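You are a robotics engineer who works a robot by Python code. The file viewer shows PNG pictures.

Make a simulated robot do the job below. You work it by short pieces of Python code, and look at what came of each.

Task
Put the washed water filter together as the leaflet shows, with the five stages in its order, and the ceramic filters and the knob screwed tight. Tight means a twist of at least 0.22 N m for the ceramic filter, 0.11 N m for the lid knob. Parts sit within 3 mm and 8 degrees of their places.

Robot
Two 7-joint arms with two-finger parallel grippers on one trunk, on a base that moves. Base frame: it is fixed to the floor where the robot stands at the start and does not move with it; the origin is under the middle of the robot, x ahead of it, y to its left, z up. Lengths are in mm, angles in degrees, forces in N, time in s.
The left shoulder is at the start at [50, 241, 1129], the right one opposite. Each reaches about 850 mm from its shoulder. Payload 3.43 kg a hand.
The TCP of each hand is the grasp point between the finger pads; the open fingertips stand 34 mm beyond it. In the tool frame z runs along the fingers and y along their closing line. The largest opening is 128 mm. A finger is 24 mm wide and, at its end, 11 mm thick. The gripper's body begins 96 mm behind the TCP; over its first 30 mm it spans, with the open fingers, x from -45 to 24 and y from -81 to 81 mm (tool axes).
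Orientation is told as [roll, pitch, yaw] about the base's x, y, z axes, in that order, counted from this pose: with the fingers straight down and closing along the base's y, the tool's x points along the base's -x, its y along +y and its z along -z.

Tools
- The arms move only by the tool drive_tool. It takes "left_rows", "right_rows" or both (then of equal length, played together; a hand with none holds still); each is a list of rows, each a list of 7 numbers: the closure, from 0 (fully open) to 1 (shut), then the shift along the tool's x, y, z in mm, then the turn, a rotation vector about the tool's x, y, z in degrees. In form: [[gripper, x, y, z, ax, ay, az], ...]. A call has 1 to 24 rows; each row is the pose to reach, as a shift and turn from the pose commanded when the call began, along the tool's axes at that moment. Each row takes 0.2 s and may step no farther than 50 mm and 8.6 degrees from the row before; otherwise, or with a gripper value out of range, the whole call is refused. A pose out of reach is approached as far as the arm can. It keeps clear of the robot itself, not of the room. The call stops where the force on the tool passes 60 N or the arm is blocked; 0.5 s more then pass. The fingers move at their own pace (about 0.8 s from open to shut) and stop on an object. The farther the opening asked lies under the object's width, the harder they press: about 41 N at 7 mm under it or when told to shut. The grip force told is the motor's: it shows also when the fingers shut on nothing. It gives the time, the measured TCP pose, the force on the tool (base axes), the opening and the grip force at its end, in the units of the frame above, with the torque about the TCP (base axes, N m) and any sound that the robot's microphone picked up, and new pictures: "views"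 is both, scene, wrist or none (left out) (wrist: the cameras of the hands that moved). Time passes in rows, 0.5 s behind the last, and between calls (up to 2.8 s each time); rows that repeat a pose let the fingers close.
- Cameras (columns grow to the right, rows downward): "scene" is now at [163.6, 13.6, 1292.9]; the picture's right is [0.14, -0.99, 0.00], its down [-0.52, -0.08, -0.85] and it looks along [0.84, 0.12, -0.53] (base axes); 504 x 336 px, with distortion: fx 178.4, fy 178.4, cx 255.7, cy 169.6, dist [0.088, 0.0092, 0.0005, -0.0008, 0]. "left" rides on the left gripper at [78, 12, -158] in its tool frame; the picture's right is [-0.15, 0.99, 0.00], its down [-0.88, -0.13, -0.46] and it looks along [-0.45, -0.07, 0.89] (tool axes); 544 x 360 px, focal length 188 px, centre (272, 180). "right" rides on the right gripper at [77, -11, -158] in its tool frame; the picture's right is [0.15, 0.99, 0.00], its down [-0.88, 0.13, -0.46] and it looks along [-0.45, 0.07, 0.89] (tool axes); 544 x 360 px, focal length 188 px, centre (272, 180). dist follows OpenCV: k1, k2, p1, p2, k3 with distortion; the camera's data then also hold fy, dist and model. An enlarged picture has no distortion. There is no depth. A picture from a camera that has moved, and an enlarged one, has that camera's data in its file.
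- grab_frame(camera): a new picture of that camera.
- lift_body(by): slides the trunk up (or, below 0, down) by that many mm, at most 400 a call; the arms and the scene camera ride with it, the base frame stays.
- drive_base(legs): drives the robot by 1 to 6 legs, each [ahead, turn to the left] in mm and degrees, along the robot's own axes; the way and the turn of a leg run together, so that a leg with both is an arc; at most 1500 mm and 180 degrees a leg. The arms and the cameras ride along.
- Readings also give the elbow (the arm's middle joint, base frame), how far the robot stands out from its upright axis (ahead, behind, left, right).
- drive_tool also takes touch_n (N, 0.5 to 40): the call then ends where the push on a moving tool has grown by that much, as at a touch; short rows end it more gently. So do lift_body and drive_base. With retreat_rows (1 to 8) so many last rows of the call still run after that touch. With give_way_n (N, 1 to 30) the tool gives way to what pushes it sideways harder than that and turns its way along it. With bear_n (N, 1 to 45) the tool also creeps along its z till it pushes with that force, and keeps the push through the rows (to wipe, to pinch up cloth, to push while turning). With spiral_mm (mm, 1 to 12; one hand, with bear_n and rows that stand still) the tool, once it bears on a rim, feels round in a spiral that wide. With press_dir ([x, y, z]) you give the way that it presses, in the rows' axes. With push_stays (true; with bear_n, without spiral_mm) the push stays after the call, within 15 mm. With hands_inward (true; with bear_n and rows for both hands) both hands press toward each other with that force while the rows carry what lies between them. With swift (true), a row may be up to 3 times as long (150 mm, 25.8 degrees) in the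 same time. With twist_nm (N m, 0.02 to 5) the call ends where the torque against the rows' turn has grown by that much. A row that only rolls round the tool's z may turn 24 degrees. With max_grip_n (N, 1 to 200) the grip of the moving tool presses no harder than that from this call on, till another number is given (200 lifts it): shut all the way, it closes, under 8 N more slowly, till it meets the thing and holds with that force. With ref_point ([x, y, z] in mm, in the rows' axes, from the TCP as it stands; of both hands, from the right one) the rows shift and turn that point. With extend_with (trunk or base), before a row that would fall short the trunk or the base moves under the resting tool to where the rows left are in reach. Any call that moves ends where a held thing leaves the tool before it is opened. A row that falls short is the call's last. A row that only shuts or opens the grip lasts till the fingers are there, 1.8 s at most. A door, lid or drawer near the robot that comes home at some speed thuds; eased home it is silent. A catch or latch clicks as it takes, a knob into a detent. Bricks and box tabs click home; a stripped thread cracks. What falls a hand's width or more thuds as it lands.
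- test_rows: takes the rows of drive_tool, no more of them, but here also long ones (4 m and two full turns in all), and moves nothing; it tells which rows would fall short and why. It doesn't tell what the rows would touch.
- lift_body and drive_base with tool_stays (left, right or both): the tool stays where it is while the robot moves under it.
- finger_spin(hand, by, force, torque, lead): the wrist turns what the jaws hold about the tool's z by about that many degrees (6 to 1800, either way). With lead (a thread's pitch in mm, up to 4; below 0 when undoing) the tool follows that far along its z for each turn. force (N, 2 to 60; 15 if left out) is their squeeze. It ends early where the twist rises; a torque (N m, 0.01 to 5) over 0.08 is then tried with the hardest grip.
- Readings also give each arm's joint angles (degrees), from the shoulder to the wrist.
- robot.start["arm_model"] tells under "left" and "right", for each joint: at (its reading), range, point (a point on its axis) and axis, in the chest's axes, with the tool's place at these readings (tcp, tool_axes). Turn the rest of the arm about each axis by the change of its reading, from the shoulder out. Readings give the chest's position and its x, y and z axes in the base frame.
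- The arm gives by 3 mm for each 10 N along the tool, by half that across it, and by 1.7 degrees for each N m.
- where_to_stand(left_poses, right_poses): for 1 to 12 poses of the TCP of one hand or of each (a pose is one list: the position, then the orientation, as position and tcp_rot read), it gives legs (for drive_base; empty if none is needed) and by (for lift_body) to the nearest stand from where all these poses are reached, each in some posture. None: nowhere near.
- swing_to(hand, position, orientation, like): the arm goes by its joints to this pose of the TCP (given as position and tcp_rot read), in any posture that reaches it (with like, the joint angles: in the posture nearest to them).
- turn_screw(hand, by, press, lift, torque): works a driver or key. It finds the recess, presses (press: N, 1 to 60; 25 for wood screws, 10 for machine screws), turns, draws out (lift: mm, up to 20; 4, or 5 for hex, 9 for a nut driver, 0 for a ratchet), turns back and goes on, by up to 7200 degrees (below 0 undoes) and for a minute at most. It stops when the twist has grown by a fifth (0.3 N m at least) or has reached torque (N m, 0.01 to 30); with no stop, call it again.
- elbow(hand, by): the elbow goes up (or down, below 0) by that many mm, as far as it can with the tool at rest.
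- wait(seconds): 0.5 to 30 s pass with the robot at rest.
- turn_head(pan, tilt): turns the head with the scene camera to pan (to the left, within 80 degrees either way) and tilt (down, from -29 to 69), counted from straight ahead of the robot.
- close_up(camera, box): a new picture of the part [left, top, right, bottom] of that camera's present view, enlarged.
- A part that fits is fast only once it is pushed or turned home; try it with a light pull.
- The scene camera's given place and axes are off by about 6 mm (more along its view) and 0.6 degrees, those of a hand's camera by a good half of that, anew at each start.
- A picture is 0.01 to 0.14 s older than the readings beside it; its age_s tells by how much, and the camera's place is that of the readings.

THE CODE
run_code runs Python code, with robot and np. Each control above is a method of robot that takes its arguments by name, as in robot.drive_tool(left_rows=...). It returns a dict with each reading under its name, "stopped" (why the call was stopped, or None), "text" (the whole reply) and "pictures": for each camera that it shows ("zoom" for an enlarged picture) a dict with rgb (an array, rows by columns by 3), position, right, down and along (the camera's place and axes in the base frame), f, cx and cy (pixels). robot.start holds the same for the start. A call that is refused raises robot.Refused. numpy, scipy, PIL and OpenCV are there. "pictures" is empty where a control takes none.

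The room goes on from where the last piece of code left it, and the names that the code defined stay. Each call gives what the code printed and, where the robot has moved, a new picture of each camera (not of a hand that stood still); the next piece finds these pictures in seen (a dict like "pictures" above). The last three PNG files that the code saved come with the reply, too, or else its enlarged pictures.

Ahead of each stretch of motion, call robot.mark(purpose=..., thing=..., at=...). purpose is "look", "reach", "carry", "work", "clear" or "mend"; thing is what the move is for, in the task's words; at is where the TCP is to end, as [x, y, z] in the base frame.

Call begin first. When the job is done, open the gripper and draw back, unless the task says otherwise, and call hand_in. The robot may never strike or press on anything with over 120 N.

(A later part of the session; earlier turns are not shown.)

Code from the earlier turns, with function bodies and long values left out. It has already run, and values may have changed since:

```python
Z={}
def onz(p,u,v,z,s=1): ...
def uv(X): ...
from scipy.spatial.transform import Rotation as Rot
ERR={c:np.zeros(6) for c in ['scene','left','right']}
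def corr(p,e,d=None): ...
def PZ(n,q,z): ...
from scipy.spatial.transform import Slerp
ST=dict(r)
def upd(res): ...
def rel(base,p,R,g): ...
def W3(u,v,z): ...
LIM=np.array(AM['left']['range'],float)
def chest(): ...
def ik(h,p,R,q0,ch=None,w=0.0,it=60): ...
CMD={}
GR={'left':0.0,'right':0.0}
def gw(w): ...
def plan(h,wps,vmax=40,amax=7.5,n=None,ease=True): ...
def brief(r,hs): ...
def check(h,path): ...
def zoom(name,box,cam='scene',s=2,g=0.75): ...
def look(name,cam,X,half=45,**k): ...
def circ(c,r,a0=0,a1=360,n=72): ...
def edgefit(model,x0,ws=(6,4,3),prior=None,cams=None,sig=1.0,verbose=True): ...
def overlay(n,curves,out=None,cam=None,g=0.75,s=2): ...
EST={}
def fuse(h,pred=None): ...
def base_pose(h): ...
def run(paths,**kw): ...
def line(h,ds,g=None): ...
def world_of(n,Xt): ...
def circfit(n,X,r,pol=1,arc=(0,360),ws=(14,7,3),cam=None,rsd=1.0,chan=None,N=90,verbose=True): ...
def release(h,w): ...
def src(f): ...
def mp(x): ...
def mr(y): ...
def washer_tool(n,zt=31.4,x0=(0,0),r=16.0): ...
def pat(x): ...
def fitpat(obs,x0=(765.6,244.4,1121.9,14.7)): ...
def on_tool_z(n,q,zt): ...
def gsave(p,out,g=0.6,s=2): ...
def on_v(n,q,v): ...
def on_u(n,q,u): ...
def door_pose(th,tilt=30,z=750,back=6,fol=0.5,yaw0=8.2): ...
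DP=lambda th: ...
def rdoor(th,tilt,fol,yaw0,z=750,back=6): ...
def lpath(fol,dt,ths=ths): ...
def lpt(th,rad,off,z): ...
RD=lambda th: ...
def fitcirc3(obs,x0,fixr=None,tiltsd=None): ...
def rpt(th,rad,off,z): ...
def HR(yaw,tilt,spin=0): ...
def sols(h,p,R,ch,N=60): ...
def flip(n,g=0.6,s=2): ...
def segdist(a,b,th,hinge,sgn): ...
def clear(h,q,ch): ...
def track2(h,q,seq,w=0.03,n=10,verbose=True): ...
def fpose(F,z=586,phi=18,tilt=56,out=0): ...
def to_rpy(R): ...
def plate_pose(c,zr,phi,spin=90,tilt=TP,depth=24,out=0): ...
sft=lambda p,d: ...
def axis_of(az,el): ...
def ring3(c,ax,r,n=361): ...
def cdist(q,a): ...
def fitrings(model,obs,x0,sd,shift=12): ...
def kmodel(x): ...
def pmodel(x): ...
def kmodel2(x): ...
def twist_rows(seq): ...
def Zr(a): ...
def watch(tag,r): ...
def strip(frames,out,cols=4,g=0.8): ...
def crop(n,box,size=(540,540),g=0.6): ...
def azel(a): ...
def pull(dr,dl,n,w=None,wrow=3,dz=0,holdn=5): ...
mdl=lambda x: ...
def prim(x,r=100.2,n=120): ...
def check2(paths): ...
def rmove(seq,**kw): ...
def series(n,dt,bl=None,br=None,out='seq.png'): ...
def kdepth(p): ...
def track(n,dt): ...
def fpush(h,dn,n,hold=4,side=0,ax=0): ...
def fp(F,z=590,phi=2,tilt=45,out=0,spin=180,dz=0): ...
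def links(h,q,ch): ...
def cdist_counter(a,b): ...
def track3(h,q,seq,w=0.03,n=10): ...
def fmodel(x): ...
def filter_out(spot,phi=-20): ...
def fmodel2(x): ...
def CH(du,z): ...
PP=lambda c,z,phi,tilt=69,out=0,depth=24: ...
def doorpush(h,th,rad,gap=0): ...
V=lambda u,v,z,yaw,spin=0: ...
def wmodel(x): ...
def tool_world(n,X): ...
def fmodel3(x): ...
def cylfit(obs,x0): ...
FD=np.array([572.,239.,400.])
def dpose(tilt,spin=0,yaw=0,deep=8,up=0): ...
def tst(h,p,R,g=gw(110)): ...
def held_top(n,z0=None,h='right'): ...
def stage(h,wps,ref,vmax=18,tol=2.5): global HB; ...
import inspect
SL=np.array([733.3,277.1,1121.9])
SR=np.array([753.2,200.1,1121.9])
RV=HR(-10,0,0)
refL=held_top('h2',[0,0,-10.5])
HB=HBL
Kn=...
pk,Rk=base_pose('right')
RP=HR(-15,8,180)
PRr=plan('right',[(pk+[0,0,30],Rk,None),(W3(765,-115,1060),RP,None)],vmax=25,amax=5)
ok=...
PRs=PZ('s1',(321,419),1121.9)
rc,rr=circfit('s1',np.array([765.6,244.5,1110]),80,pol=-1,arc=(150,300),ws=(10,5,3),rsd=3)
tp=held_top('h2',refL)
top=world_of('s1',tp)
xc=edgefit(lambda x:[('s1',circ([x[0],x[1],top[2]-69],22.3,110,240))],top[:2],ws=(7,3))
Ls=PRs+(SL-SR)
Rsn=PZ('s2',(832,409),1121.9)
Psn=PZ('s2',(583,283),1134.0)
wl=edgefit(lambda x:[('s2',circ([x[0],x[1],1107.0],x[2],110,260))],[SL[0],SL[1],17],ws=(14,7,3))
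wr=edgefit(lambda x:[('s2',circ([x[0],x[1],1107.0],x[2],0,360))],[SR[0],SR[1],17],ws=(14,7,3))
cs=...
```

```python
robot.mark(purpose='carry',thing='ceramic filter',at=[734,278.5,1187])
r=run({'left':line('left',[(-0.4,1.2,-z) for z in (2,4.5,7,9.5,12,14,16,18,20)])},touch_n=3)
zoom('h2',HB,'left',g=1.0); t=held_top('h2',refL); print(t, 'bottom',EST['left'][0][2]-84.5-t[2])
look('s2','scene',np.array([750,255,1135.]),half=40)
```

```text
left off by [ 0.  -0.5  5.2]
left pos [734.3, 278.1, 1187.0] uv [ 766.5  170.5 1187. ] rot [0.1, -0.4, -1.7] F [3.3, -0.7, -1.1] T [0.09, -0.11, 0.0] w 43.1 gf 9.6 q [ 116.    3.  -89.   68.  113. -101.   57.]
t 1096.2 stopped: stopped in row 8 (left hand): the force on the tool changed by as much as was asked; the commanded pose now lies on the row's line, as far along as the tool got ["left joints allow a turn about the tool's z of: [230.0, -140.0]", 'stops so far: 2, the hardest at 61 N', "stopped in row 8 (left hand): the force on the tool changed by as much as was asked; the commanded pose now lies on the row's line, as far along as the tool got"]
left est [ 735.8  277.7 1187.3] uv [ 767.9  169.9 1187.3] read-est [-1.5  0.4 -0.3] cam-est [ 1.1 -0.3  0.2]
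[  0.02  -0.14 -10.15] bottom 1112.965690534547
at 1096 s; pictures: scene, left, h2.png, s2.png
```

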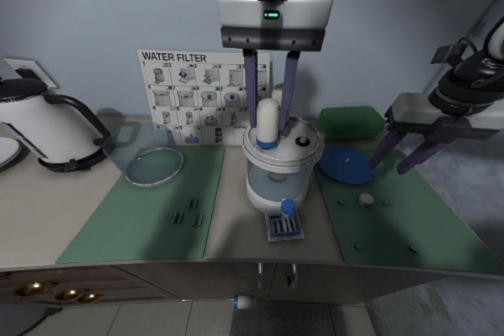

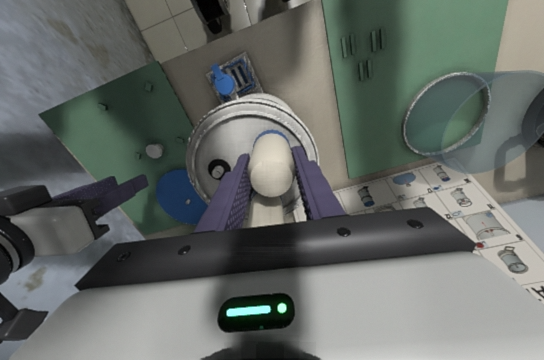

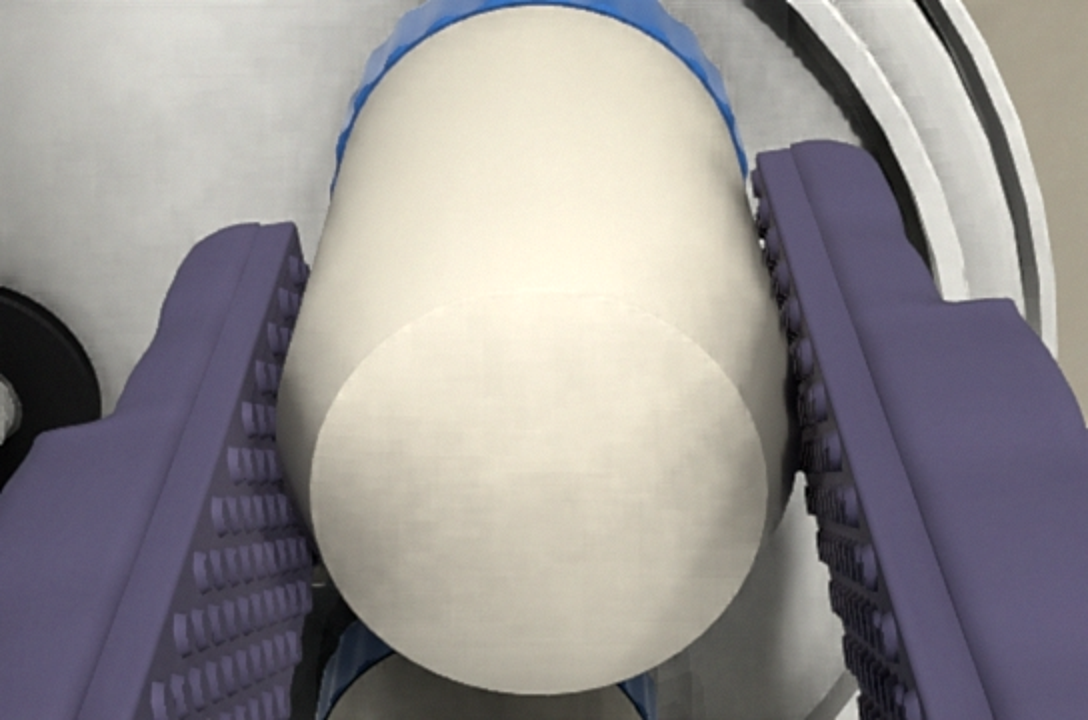

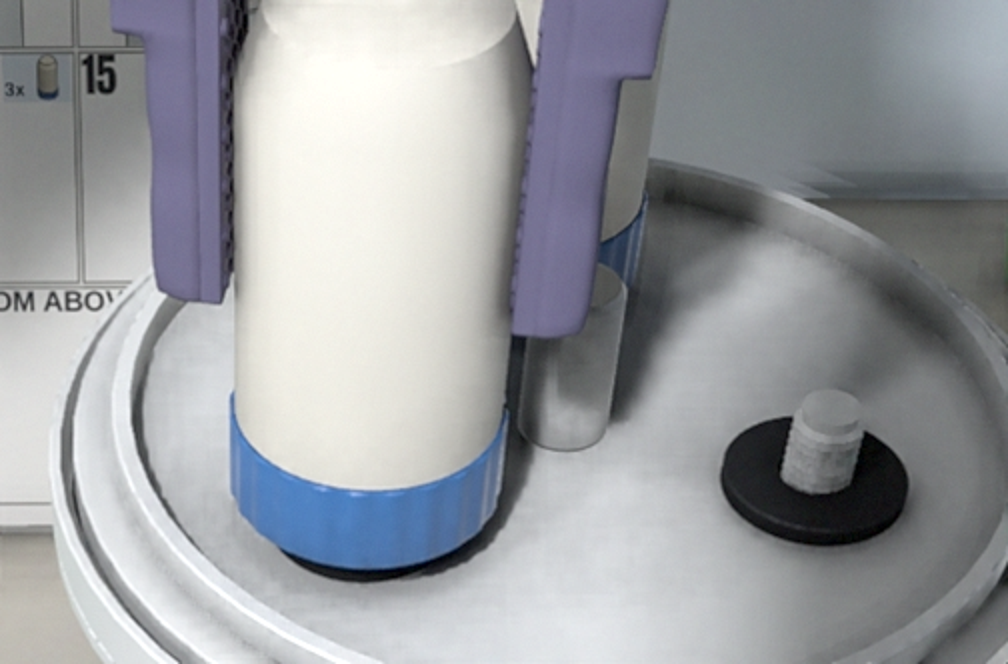

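```python
robot.mark(purpose='work',thing='ceramic filter',at=[734.5,278,1181])
r=upd(robot.finger_spin(hand='left',by=1440,force=12,torque=0.32,lead=2)); brief(r,['left']); print(r['text'][-600:])
EST.clear(); CMD.clear(); fuse('left'); fuse('right'); GR['left']=gw(r['left_gripper_width'])
look('s2','scene',np.array([750,255,1135.]),half=40); zoom('h2',HB,'left',g=1.0); t=held_top('h2',refL); print(t,'bottom',EST['left'][0][2]-84.5-t[2])
```

```text
left pos [733.9, 279.5, 1183.5] uv [ 766.3  172.  1183.5] rot [0.0, -0.5, -143.6] F [0.9, 0.6, 0.0] T [0.03, 0.01, -0.01] w 66.3 gf 0.1 q [ 101.   -0.  -66.   68.   92. -116.  -82.]
t 1168.9 stopped: the twist at the wrist rose to the torque asked for ['stops so far: 2, the hardest at 61 N', 'fingers rolled: 1062.0', 'strokes: 8', 'stopped: the twist at the wrist rose to the torque asked for']
0.01]
right_torque: [-0.03, -0.01, -0.03]
right_gripper_width: 47.9
right_finger_force: 0.1
right_joint angles: [121.7, 60.5, -115.0, 109.6, -81.8, 84.1, 61.7]
right_elbow: [547.6, -233.0, 1302.7]
trunk travel left (down, up): [-390.0, 11.0]
robot x, y, heading: [274.0, 230.5, 9.1]
stands out: [557.0, 280.0, 299.0, 572.0]
chest position: [275.2, 230.8, 1218.6]
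chest axes: [[0.9878, 0.1557, 0.0], [-0.1557, 0.9878, 0.0], [0.0, 0.0, 1.0]]
head pan, tilt: [-0.1, 48.0]
stops so far: 2, the hardest at 61 N
fingers rolled: 1062.0
strokes: 8
stopped: the twist at the wrist rose to the torque asked for
left est [ 733.5  278.4 1183.7] uv [ 765.7  170.9 1183.7] read-est [ 0.4  1.1 -0.2] cam-est [-0.3 -0.8  0.2]
right est [ 772.1   -4.1 1060.8] uv [ 763.6 -114.1 1060.8] read-est [ 0.   0.1 -0.7] cam-est [-0.  -0.   0.5]
[-1.53 -0.12 -9.3 ] bottom 1108.5091416291366
at 1169 s; pictures: scene, left, s2.png, h2.png
```

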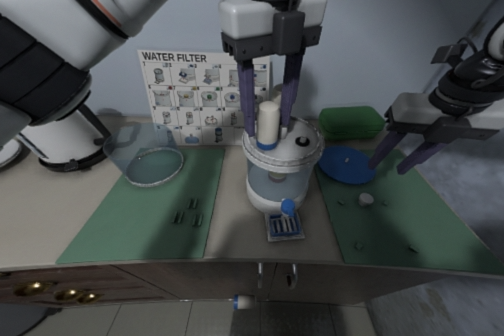

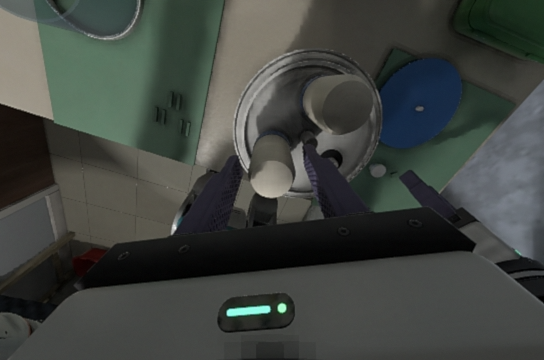

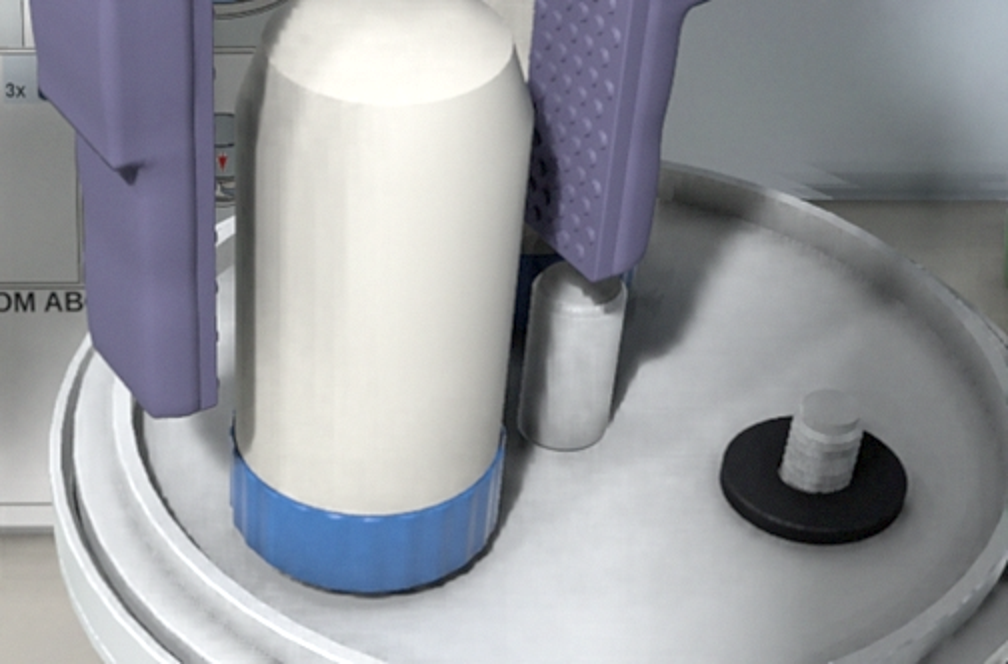

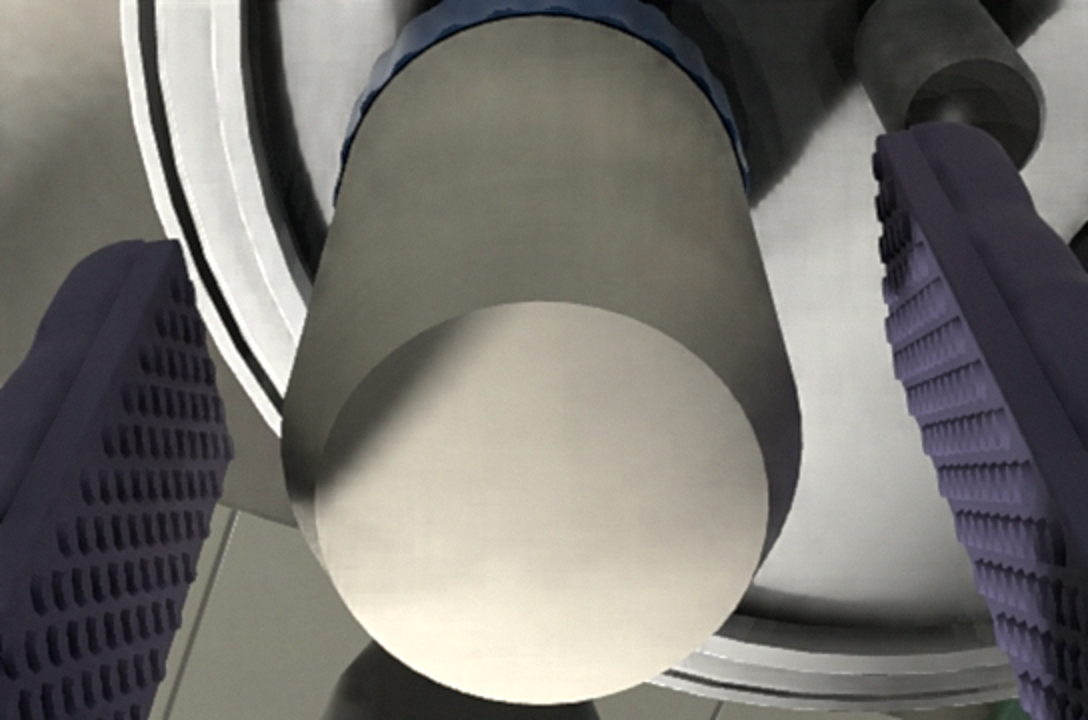

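```python
import time
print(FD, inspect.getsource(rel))
t0=time.time()
for h in ('left','right'):
    for yaw,spin in ((0,0),(0,180),(90,0),(-90,0)):
        for up in (0,8,14,30):
            p,R=dpose(0,spin,yaw,deep=8,up=up)
            print(h,yaw,spin,'tip z',round(p[2]-34.4),tst(h,p,R,gw(110 if yaw==0 else 62)))
print(time.time()-t0)
```

```text
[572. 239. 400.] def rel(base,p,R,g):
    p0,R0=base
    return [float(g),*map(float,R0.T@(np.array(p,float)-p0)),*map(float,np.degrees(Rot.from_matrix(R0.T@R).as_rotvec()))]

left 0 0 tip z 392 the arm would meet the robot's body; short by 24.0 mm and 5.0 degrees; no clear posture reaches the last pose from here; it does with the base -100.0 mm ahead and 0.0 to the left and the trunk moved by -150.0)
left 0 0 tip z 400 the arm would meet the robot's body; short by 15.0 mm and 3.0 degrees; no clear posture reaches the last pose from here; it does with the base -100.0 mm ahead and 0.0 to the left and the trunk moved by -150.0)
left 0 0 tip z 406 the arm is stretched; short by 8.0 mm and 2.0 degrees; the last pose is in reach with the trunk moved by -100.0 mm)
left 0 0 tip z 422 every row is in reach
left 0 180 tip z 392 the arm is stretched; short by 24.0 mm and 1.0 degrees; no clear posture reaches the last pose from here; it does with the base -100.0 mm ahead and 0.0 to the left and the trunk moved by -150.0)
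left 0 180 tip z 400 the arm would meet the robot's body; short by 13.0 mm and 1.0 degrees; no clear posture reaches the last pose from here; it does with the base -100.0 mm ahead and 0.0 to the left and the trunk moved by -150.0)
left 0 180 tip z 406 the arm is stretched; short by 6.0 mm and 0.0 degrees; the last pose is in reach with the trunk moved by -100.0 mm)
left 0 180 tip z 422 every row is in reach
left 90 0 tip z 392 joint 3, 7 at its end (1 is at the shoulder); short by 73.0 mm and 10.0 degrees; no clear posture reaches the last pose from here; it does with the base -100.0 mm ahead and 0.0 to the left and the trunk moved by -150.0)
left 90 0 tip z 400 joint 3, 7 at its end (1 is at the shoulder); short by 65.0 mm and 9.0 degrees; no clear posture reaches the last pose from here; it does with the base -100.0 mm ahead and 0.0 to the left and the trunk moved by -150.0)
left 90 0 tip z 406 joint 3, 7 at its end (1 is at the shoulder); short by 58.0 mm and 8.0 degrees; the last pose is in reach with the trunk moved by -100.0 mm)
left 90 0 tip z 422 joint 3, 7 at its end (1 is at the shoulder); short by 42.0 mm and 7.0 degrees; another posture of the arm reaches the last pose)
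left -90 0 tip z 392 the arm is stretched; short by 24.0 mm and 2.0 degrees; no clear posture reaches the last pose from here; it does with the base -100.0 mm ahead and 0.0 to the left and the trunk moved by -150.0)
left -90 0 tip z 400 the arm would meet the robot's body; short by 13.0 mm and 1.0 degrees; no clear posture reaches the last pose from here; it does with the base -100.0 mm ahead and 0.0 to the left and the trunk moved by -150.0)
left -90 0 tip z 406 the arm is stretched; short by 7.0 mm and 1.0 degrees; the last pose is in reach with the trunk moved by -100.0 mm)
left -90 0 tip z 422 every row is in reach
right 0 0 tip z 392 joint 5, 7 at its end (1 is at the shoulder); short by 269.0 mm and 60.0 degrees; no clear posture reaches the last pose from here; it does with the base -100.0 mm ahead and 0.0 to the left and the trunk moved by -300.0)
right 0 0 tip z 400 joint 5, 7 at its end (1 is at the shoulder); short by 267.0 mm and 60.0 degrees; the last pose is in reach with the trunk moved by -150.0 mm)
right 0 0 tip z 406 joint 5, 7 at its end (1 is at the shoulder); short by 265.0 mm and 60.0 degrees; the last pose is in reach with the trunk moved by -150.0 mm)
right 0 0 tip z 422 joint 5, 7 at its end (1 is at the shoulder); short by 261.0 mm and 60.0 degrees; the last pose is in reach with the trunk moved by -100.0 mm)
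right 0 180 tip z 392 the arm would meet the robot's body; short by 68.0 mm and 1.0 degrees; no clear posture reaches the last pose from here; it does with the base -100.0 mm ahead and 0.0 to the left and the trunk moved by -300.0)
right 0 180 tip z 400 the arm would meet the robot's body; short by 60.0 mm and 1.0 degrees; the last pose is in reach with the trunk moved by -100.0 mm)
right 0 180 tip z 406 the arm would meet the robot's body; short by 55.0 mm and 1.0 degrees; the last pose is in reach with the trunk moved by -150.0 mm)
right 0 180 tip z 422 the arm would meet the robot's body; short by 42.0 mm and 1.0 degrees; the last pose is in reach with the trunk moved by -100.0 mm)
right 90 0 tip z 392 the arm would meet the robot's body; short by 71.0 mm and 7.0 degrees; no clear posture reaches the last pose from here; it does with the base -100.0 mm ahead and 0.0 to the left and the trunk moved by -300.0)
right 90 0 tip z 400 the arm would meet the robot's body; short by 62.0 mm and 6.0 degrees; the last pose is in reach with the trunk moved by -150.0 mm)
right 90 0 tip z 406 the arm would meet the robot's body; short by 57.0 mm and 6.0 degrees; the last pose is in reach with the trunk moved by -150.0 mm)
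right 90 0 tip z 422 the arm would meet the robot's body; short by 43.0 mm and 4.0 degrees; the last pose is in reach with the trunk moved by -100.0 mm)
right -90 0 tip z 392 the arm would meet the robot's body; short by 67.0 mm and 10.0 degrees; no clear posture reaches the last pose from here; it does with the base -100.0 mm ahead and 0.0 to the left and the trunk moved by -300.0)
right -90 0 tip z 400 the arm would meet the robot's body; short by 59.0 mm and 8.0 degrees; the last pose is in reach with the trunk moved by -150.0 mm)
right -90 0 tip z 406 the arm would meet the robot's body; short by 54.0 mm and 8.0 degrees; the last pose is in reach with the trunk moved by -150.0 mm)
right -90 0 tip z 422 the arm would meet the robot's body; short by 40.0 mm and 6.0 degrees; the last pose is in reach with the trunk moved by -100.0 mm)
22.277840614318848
at 1169 s; pictures: scene
```

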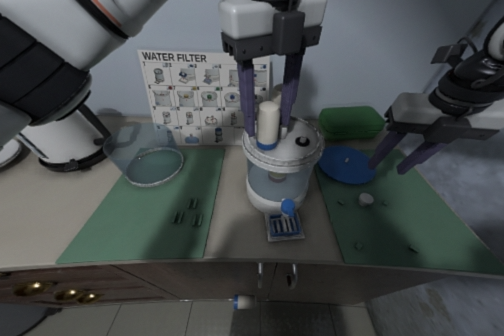

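```python
COL=W3(570,284.5,400); AX=(W3(572,239,400)-COL); AX/=np.linalg.norm(AX)
def gpose(s,al,be,d,flip,COL=COL,AX=AX):
    Zw=np.array([0,0,1.]); o=np.cross(Zw,AX); o/=np.linalg.norm(o)   # outward
    z0=-(np.cos(np.radians(al))*Zw+np.sin(np.radians(al))*o)
    z=np.cos(np.radians(be))*z0-np.sin(np.radians(be))*AX
    y=np.cross(z0,AX)*(1 if flip else -1); y/=np.linalg.norm(y); x=np.cross(y,z)
    R=np.stack([x,y,z],1); return COL+AX*s-z*(34.4-d),R
print(np.cross([0,0,1.],AX), uv(gpose(20,0,0,0,0)[1][:,0]))
def okp(h,p,R,g):
    t=tst(h,p,R,g); return 0 if 'no clear posture' in t or 'no posture' in t else 1
for h in ('right','left'):
  for s in (15,40):
    for be in (0,35):
        row=[]
        for al in (0,15,30,45):
            best=None
            for d in (0,4,8,12):
                if okp(h,*gpose(s,al,be,d,0),gw(54)): best=d
                else: break
            row.append(best)
        print(h,'s',s,'be',be,row)
```

```text
[ 0.98  0.19 -0.  ] [-0.  1.  0.]
right s 15 be 0 [0, 4, 12, 4]
right s 15 be 35 [None, None, 8, None]
right s 40 be 0 [0, 4, 8, 0]
right s 40 be 35 [None, None, 4, None]
left s 15 be 0 [0, 4, 12, 12]
left s 15 be 35 [None, 0, 12, 12]
left s 40 be 0 [None, 4, 12, 12]
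left s 40 be 35 [None, 0, 12, None]
at 1169 s; pictures: scene
```

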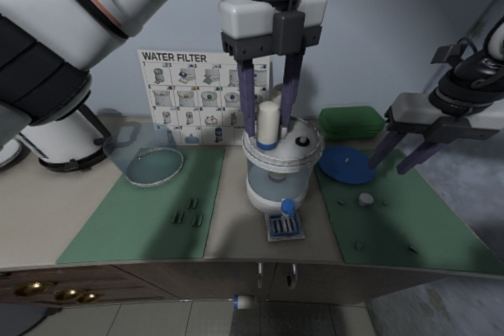

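```python
for be in (0,15):
    for flip in (0,1):
        row=[]
        for al in (30,37,44):
            best=None
            for d in (12,15,18,22,26):
                if okp('left',*gpose(40,al,be,d,flip),gw(54)): best=d
                else: break
            row.append(best)
        print('be',be,'flip',flip,row)
ch=chest(); rng=np.random.default_rng(0)
for dz in (-150,-250):
  for be in (0,15):
    for flip in (0,1):
        p,R=gpose(40,35,be,14,flip); c2=(ch[0]+[0,0,dz],ch[1]); sol=[]
        for k in range(25):
            q,e,m,el=ik('left',p,R,rng.uniform(LIM[:,0],LIM[:,1])*0.8,c2,w=0.03,it=120)
            if e<1 and not any(np.abs(q-s[0]).max()<35 for s in sol): sol.append((q,m,el))
        for q,m,el in sorted(sol,key=lambda s:-s[1])[:4]: print(dz,be,flip,q.round().tolist(),round(m),uv(el).round())
```

```text
be 0 flip 0 [15, 22, 15]
be 0 flip 1 [18, 22, 15]
be 15 flip 0 [15, 18, 12]
be 15 flip 1 [15, 18, 12]
-250 0 0 [53.0, 10.0, -103.0, 62.0, 95.0, -76.0, -37.0] 33 [594. 468. 777.]
-250 0 0 [38.0, 10.0, -77.0, 62.0, -109.0, 90.0, 142.0] 25 [546. 467. 729.]
-250 0 0 [30.0, 7.0, -61.0, 62.0, 57.0, -98.0, -42.0] 17 [517. 452. 706.]
-250 0 0 [66.0, 3.0, -131.0, 62.0, -57.0, 61.0, 138.0] 16 [631. 434. 832.]
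-250 0 1 [52.0, 10.0, -103.0, 62.0, -86.0, 76.0, -37.0] 33 [593. 468. 776.]
-250 0 1 [56.0, 9.0, -110.0, 62.0, 101.0, -73.0, 143.0] 29 [604. 463. 790.]
-250 0 1 [34.0, 8.0, -68.0, 62.0, -117.0, 95.0, -40.0] 20 [529. 460. 715.]
-250 0 1 [13.0, -17.0, -11.0, 62.0, -2.0, -112.0, 110.0] 3 [441. 339. 686.]
-250 15 0 [51.0, -3.0, -105.0, 49.0, -91.0, 88.0, 144.0] 20 [590. 399. 772.]
-250 15 0 [56.0, -5.0, -115.0, 49.0, 99.0, -83.0, -36.0] 18 [602. 392. 788.]
-250 15 0 [32.0, -5.0, -61.0, 49.0, -137.0, 106.0, 136.0] 9 [524. 387. 714.]
-250 15 1 [52.0, -3.0, -106.0, 49.0, -91.0, 87.0, -36.0] 20 [591. 399. 773.]
-250 15 1 [35.0, -4.0, -67.0, 49.0, 50.0, -104.0, 138.0] 11 [534. 393. 719.]
-250 15 1 [19.0, -20.0, -19.0, 49.0, -8.0, -112.0, 116.0] 3 [467. 320. 702.]
at 1169 s; pictures: scene
```

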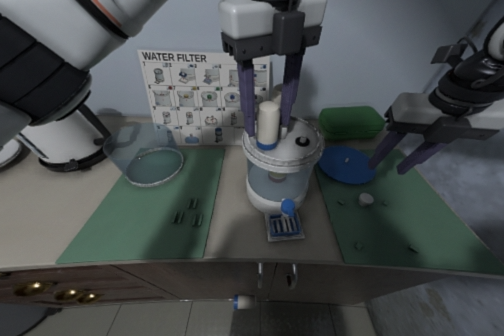

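```python
f=robot.grab_frame(camera='left')['pictures']['left']
for q in [(20,220),(62,195),(70,240),(100,255),(60,150)]:
    print(q,uv(onz(corr(f,ERR['left']),*q,0,1)))
pl,Rl=base_pose('left')
RPk=HR(-92,0,0)
PL=plan('left',[(pl+[0,0,28],Rl,None),(pl+[-1,2,56],Rl,None),(W3(745,215,1245),HR(-125,0,0),gw(64)),(W3(715,290,1235),RPk,gw(62))],vmax=25,amax=7)
if check('left',PL):
    robot.mark(purpose='clear',thing='ceramic filter',at=W3(715,290,1235).round().tolist())
    r=run({'left':PL})
    zoom('d0',[215,282,275,322],'scene',g=0.6)
```

```text
(20, 220) [-982.3 1991.2    0. ]
(62, 195) [-553.9 1586.8    0. ]
(70, 240) [-1103.9  1595.      0. ]
(100, 255) [-1232.   1333.9     0. ]
(60, 150) [-116.9 1538.2    0. ]
every row is in reach
left pos [667.4, 390.6, 1233.7] uv [ 716.3  291.4 1233.7] rot [0.2, -0.3, -83.9] F [0.8, 0.0, -0.5] T [0.02, 0.02, -0.02] w 63.2 gf 0.1 q [ 127.   26.  -93.   89.  124. -103.  -26.]
t 1172.8 stopped: None ["left joints allow a turn about the tool's z of: [150.0, -230.0]", 'stops so far: 2, the hardest at 61 N']
left est [ 666.8  389.7 1234.6] uv [ 715.5  290.6 1234.6] read-est [ 0.6  0.9 -0.9] cam-est [0.1 0.1 0.1]
at 1173 s; pictures: scene, left, d0.png
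```

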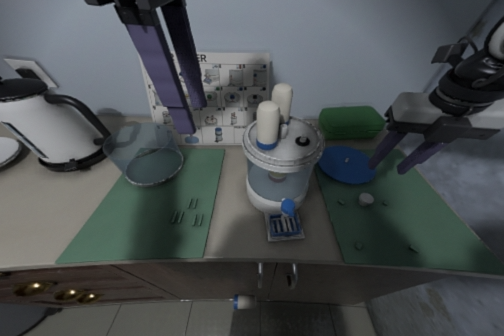

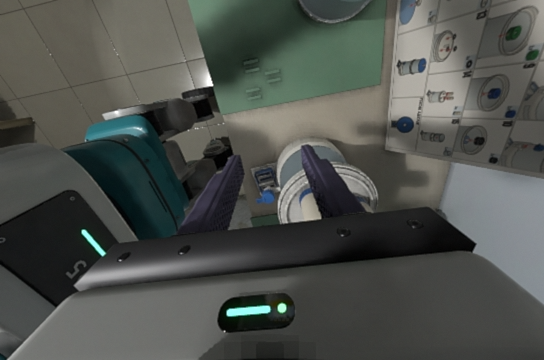

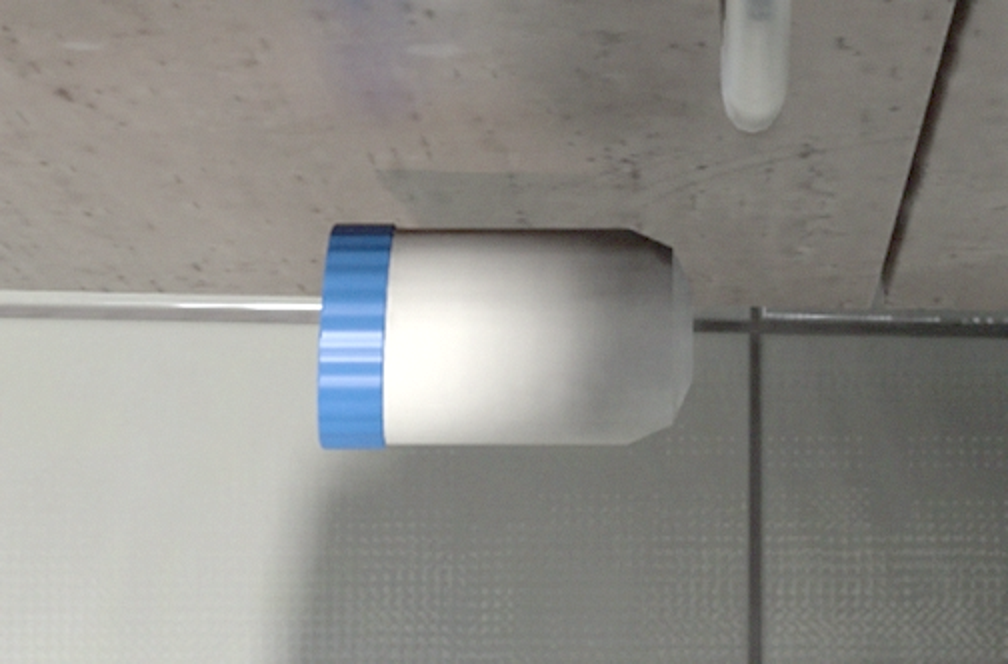

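```python
def fedges(n):
    a=Z[n]['rgb'].astype(float); b=(a[...,2]-a[...,0]); from scipy.ndimage import gaussian_filter
    m=gaussian_filter(b,0.7); w=np.clip((m-8)/10,0,1); w[:,:120]*=1; yy,xx=np.mgrid[:m.shape[0],:m.shape[1]]
    lab,nl=__import__('scipy').ndimage.label(m>12); k=np.argmax(np.bincount(lab.ravel())[1:])+1
    from scipy.ndimage import binary_dilation
    w=w*binary_dilation(lab==k,iterations=3)
    return np.array([(w*xx).sum()/w.sum(),(w*yy).sum()/w.sum(),w.sum()]).round(2)
print(fedges('d0'))
robot.mark(purpose='mend',thing='ceramic filter (fallen onto the base)',at=W3(415,290,1235).round().tolist())
r=upd(robot.drive_base(legs=[[-4,0]],touch_n=15)); print(r['stopped'],r['robot x, y, heading'],r['clock'],r['chest position'])
zoom('d1',[215,282,275,322],'scene',g=0.6); print(fedges('d1'))
```

```text
[ 175.97  170.95 3658.81]
None [272.2, 230.5, 8.7] 1174.0 [271.5, 230.8, 1217.3]
[ 175.8   170.82 3677.3 ]
at 1174 s; pictures: scene, right, left, d1.png
```

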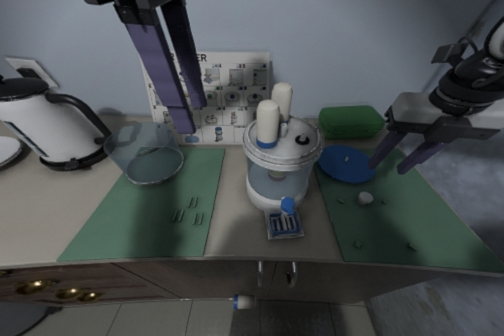

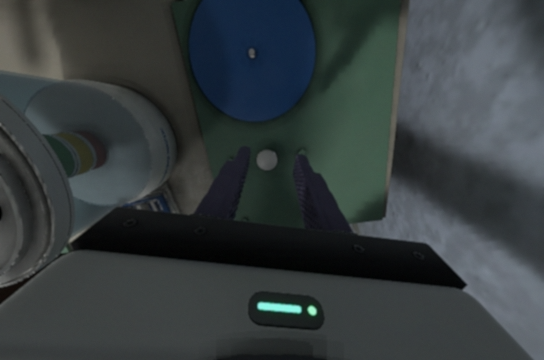

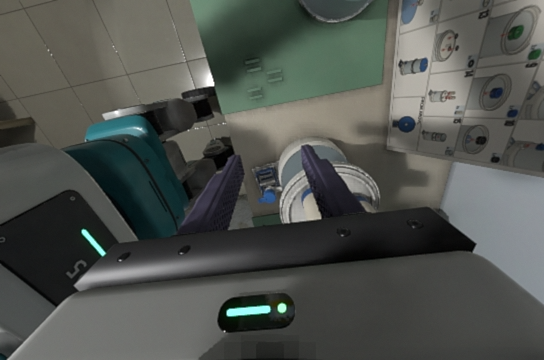

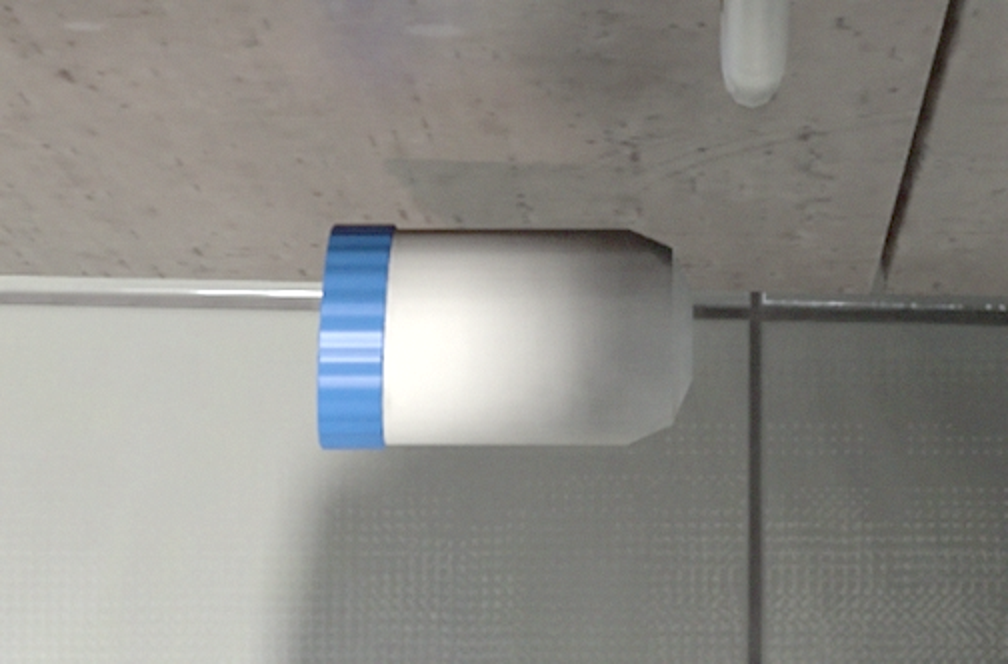

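```python
r=upd(robot.drive_base(legs=[[-14,0]],touch_n=15)); print(r['stopped'],r['robot x, y, heading'],r['clock'],r['chest position'])
zoom('d1',[215,282,275,322],'scene',g=0.6); print(fedges('d1'))
```

```text
None [258.6, 229.9, 9.0] 1175.5 [258.9, 228.9, 1217.1]
[ 174.6   169.62 3758.4 ]
at 1176 s; pictures: scene, right, left, d1.png
```

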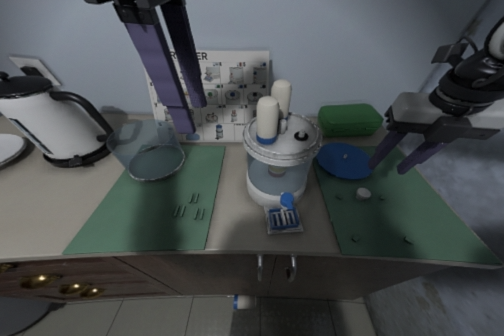

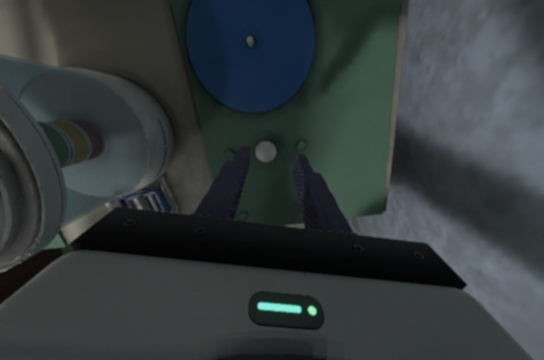

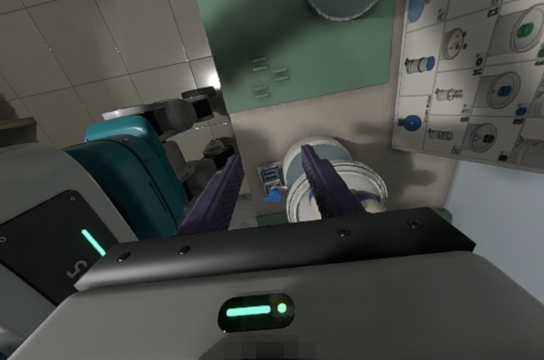

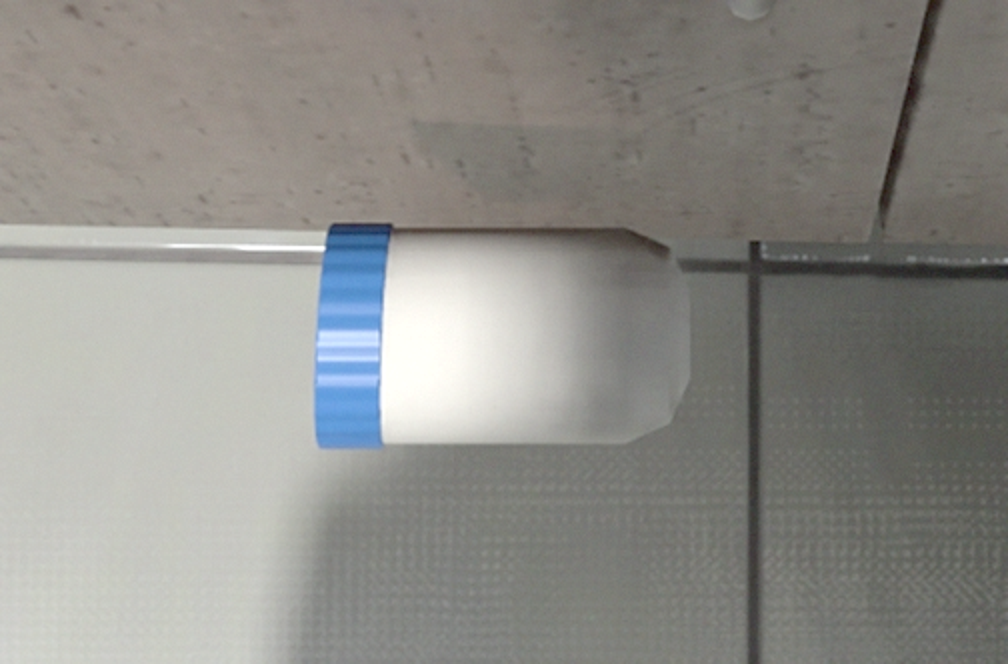

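```python
t0=r['clock']; r=upd(robot.drive_base(legs=[[-60,0]],touch_n=15)); print(r['stopped'],r['robot x, y, heading'],r['clock']-t0,r['chest position'],r.get('head pan, tilt'))
zoom('d1',[215,282,275,322],'scene',g=0.6); print(fedges('d1'))
```

```text
None [197.6, 219.8, 8.9] 2.599999999999909 [199.7, 219.1, 1217.9] [-0.1, 48.0]
[ 174.35  168.91 3797.74]
at 1178 s; pictures: scene, right, left, d1.png
```

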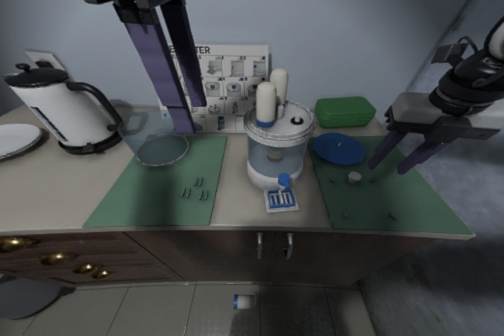

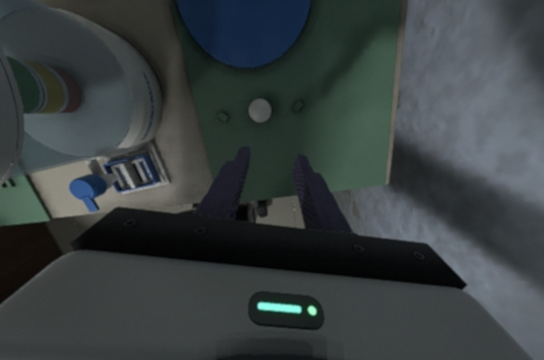

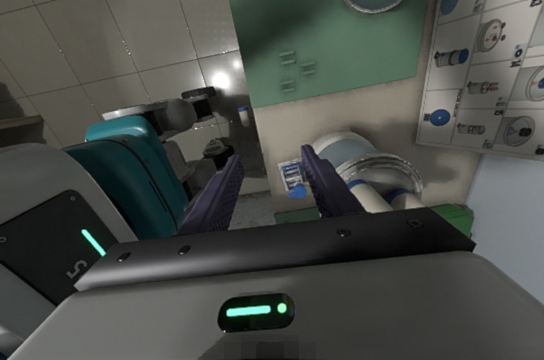

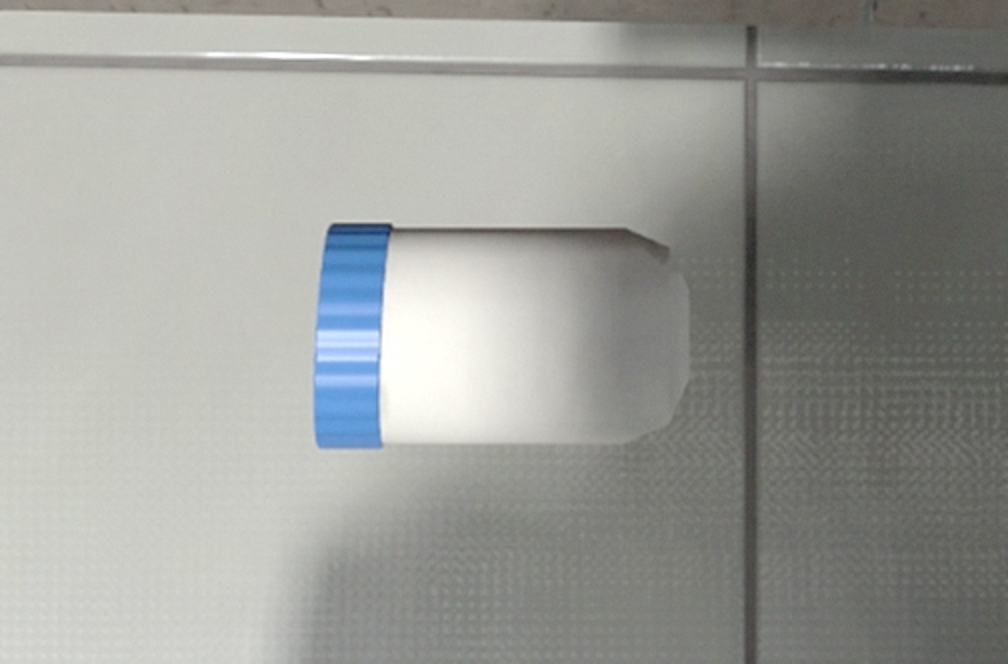

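```python
t0=r['clock']; r=upd(robot.drive_base(legs=[[-222,0]],touch_n=15)); print(r['stopped'],r['robot x, y, heading'],r['clock']-t0,r['chest position'],r['stands out'])
EST.clear(); CMD.clear(); fuse('left'); fuse('right')
zoom('d1',[215,282,275,322],'scene',g=0.6); print(fedges('d1'))
SH=np.array(r['chest position'])-np.array([275,231,1217]); SH[2]=0; print(uv(SH))
look('d2','left',W3(*FD)+SH,half=20); look('d3','right',W3(*FD)+SH,half=30)
```

```text
None [-18.9, 182.7, 9.1] 5.5 [-23.0, 184.3, 1217.7] [527.0, 280.0, 417.0, 572.0]
left est [ 368.6  343.7 1235.5] uv [ 413.8  287.6 1235.5] read-est [-1.7  1.   0. ] cam-est [ 1.3 -0.8 -0. ]
right est [ 473.5  -50.3 1060.7] uv [ 461.5 -117.3 1060.7] read-est [ 0.5 -1.  -0.4] cam-est [-0.4  0.8  0.3]
[ 174.57  167.8  3419.13]
[-301.6   -3.7    0. ]
at 1184 s; pictures: scene, right, left, d1.png, d2.png, d3.png
```

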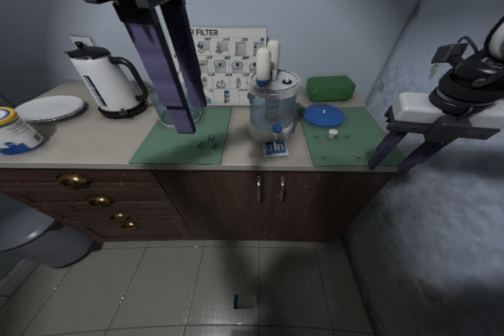

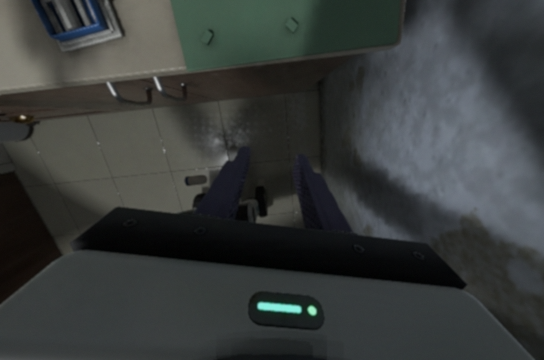

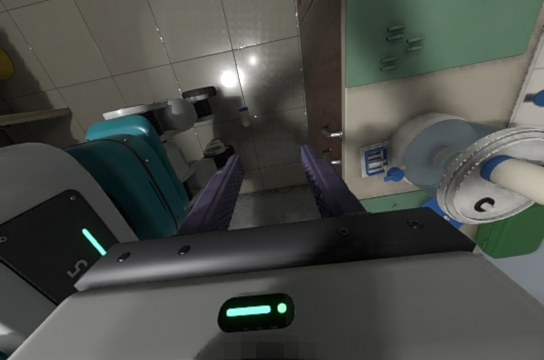

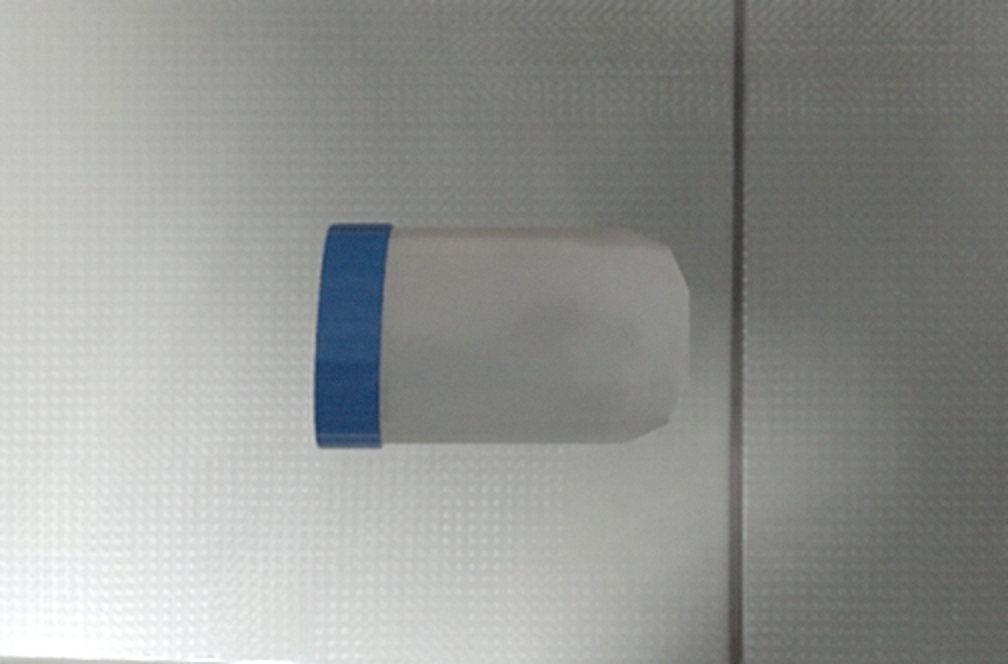

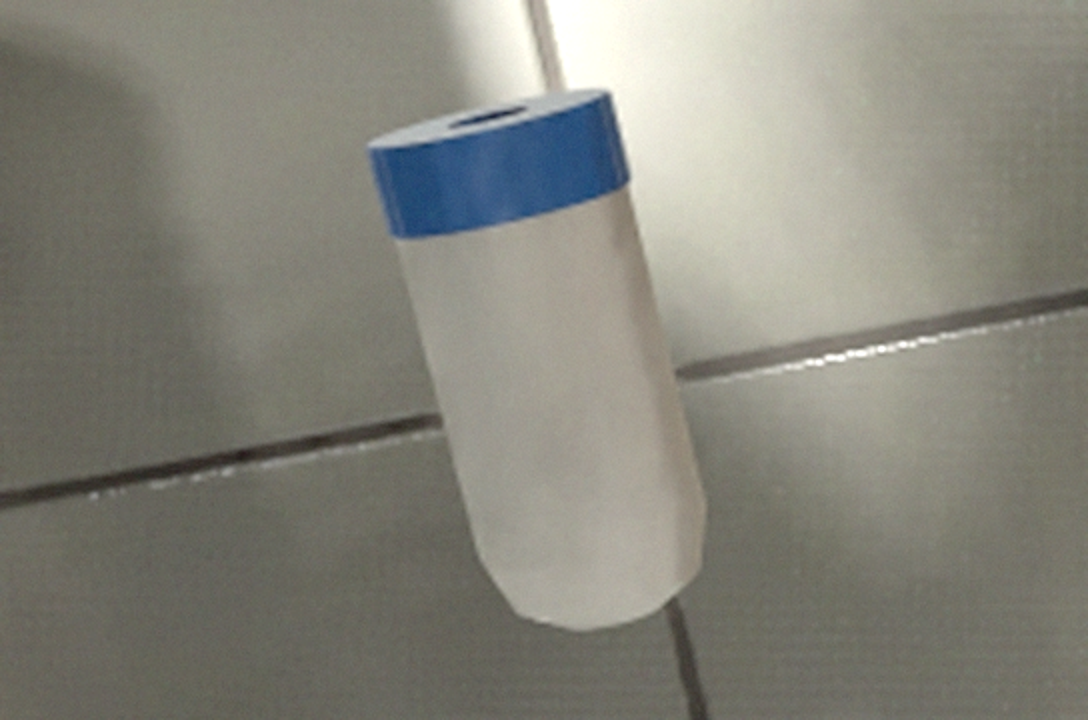

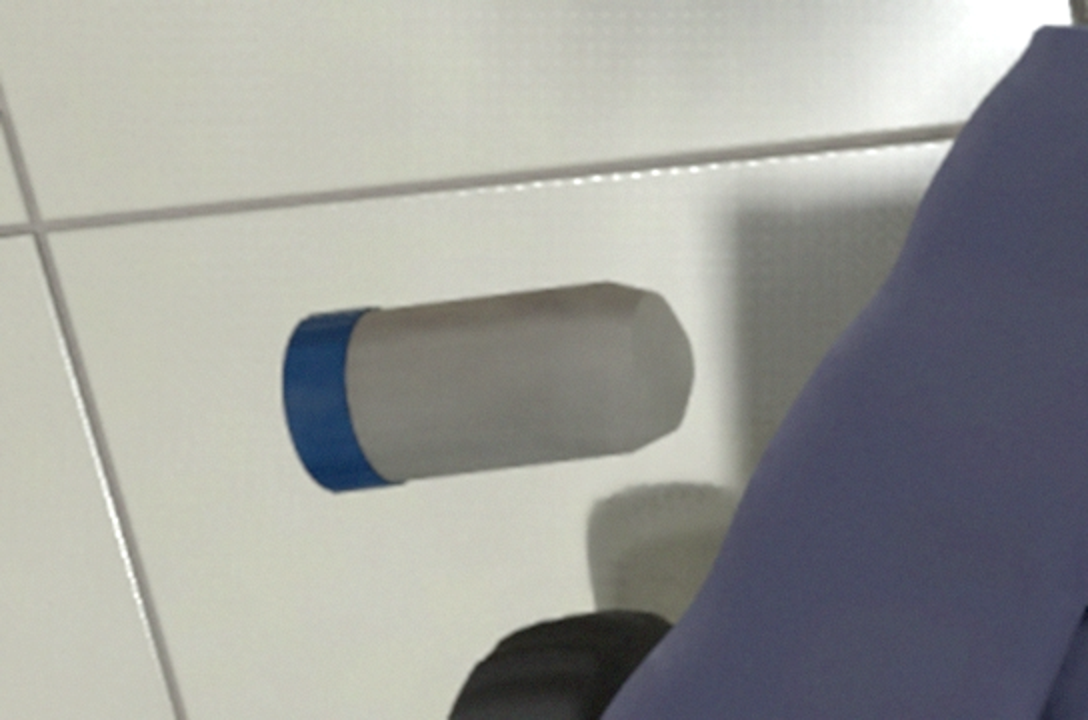

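```python
X=cylfit({'d1':[(330,225),(318,447),(625,229),(625,443)],'d2':[(369,147),(611,92),(478,555),(705,505)],'d3':[(312,314),(335,491),(608,282),(635,451)]},[268,281,400,-88,0,72])
COL2=W3(*X[:3]); AX2=axis_of(X[3],0)
ch=chest(); c2=(ch[0]+[0,0,-235],ch[1])
pl,Rl=base_pose('left')
pg,Rg=gpose(42,37,0,18,0,COL2,AX2); print(uv(pg))
ph=pg-Rg[:,2]*60
Rm=Slerp([0,1],Rot.from_matrix([Rl,Rg]))(0.45).as_matrix()
def trk(h,q,seq,n=10):
    q=np.array(q,float)
    for (p0_,R0_,ch0),(p1,R1,ch1) in zip(seq[:-1],seq[1:]):
        sl=Slerp([0,1],Rot.from_matrix(np.array([R0_,R1]))); E=[];M=[];J=[]
        for s in np.linspace(0,1,n+1)[1:]:
            ch_=(ch0[0]+(ch1[0]-ch0[0])*s,ch1[1]); qn,e,m,el=ik(h,p0_+(p1-p0_)*s,sl(s).as_matrix(),q,ch_,w=0.03); J.append(np.abs(qn-q).max()); q=qn; E.append(e);M.append(m)
        S_,El,Wr,Tc=links(h,q,ch_)
        print('  ',uv(p1).round(),'err',round(max(E),1),'marg',round(min(M)),'jump',round(max(J)),'el',El.round(),'wr',Wr.round(),q.round().tolist())
    return q
trk('left',ST['left_joint angles'],[(pl-[0,0,235],Rl,c2),(W3(390,255,760),Rl,c2),(W3(350,240,580),Rm,c2),(ph,Rg,c2),(pg,Rg,c2)])
```

```text
[271.7 281.3 413.1 -89.8  -1.7  75.3] 2.0
[281.7 239.3 426.2]
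   [390. 255. 760.] err 0.0 marg 15 jump 3 el [ 330.  546. 1048.] wr [389. 256. 996.] [104.0, 25.0, -103.0, 111.0, 99.0, -79.0, -10.0]
   [350. 240. 580.] err 0.0 marg 34 jump 3 el [336. 515. 897.] wr [417. 240. 806.] [74.0, 19.0, -103.0, 93.0, 90.0, -78.0, -18.0]
   [318. 240. 474.] err 0.0 marg 29 jump 5 el [304. 454. 805.] wr [460. 240. 663.] [56.0, 8.0, -97.0, 58.0, 96.0, -86.0, -41.0]
   [282. 239. 426.] err 0.0 marg 30 jump 1 el [278. 450. 773.] wr [424. 240. 615.] [48.0, 7.0, -95.0, 56.0, 89.0, -82.0, -41.0]
at 1184 s; pictures: none, as the robot has not moved
```

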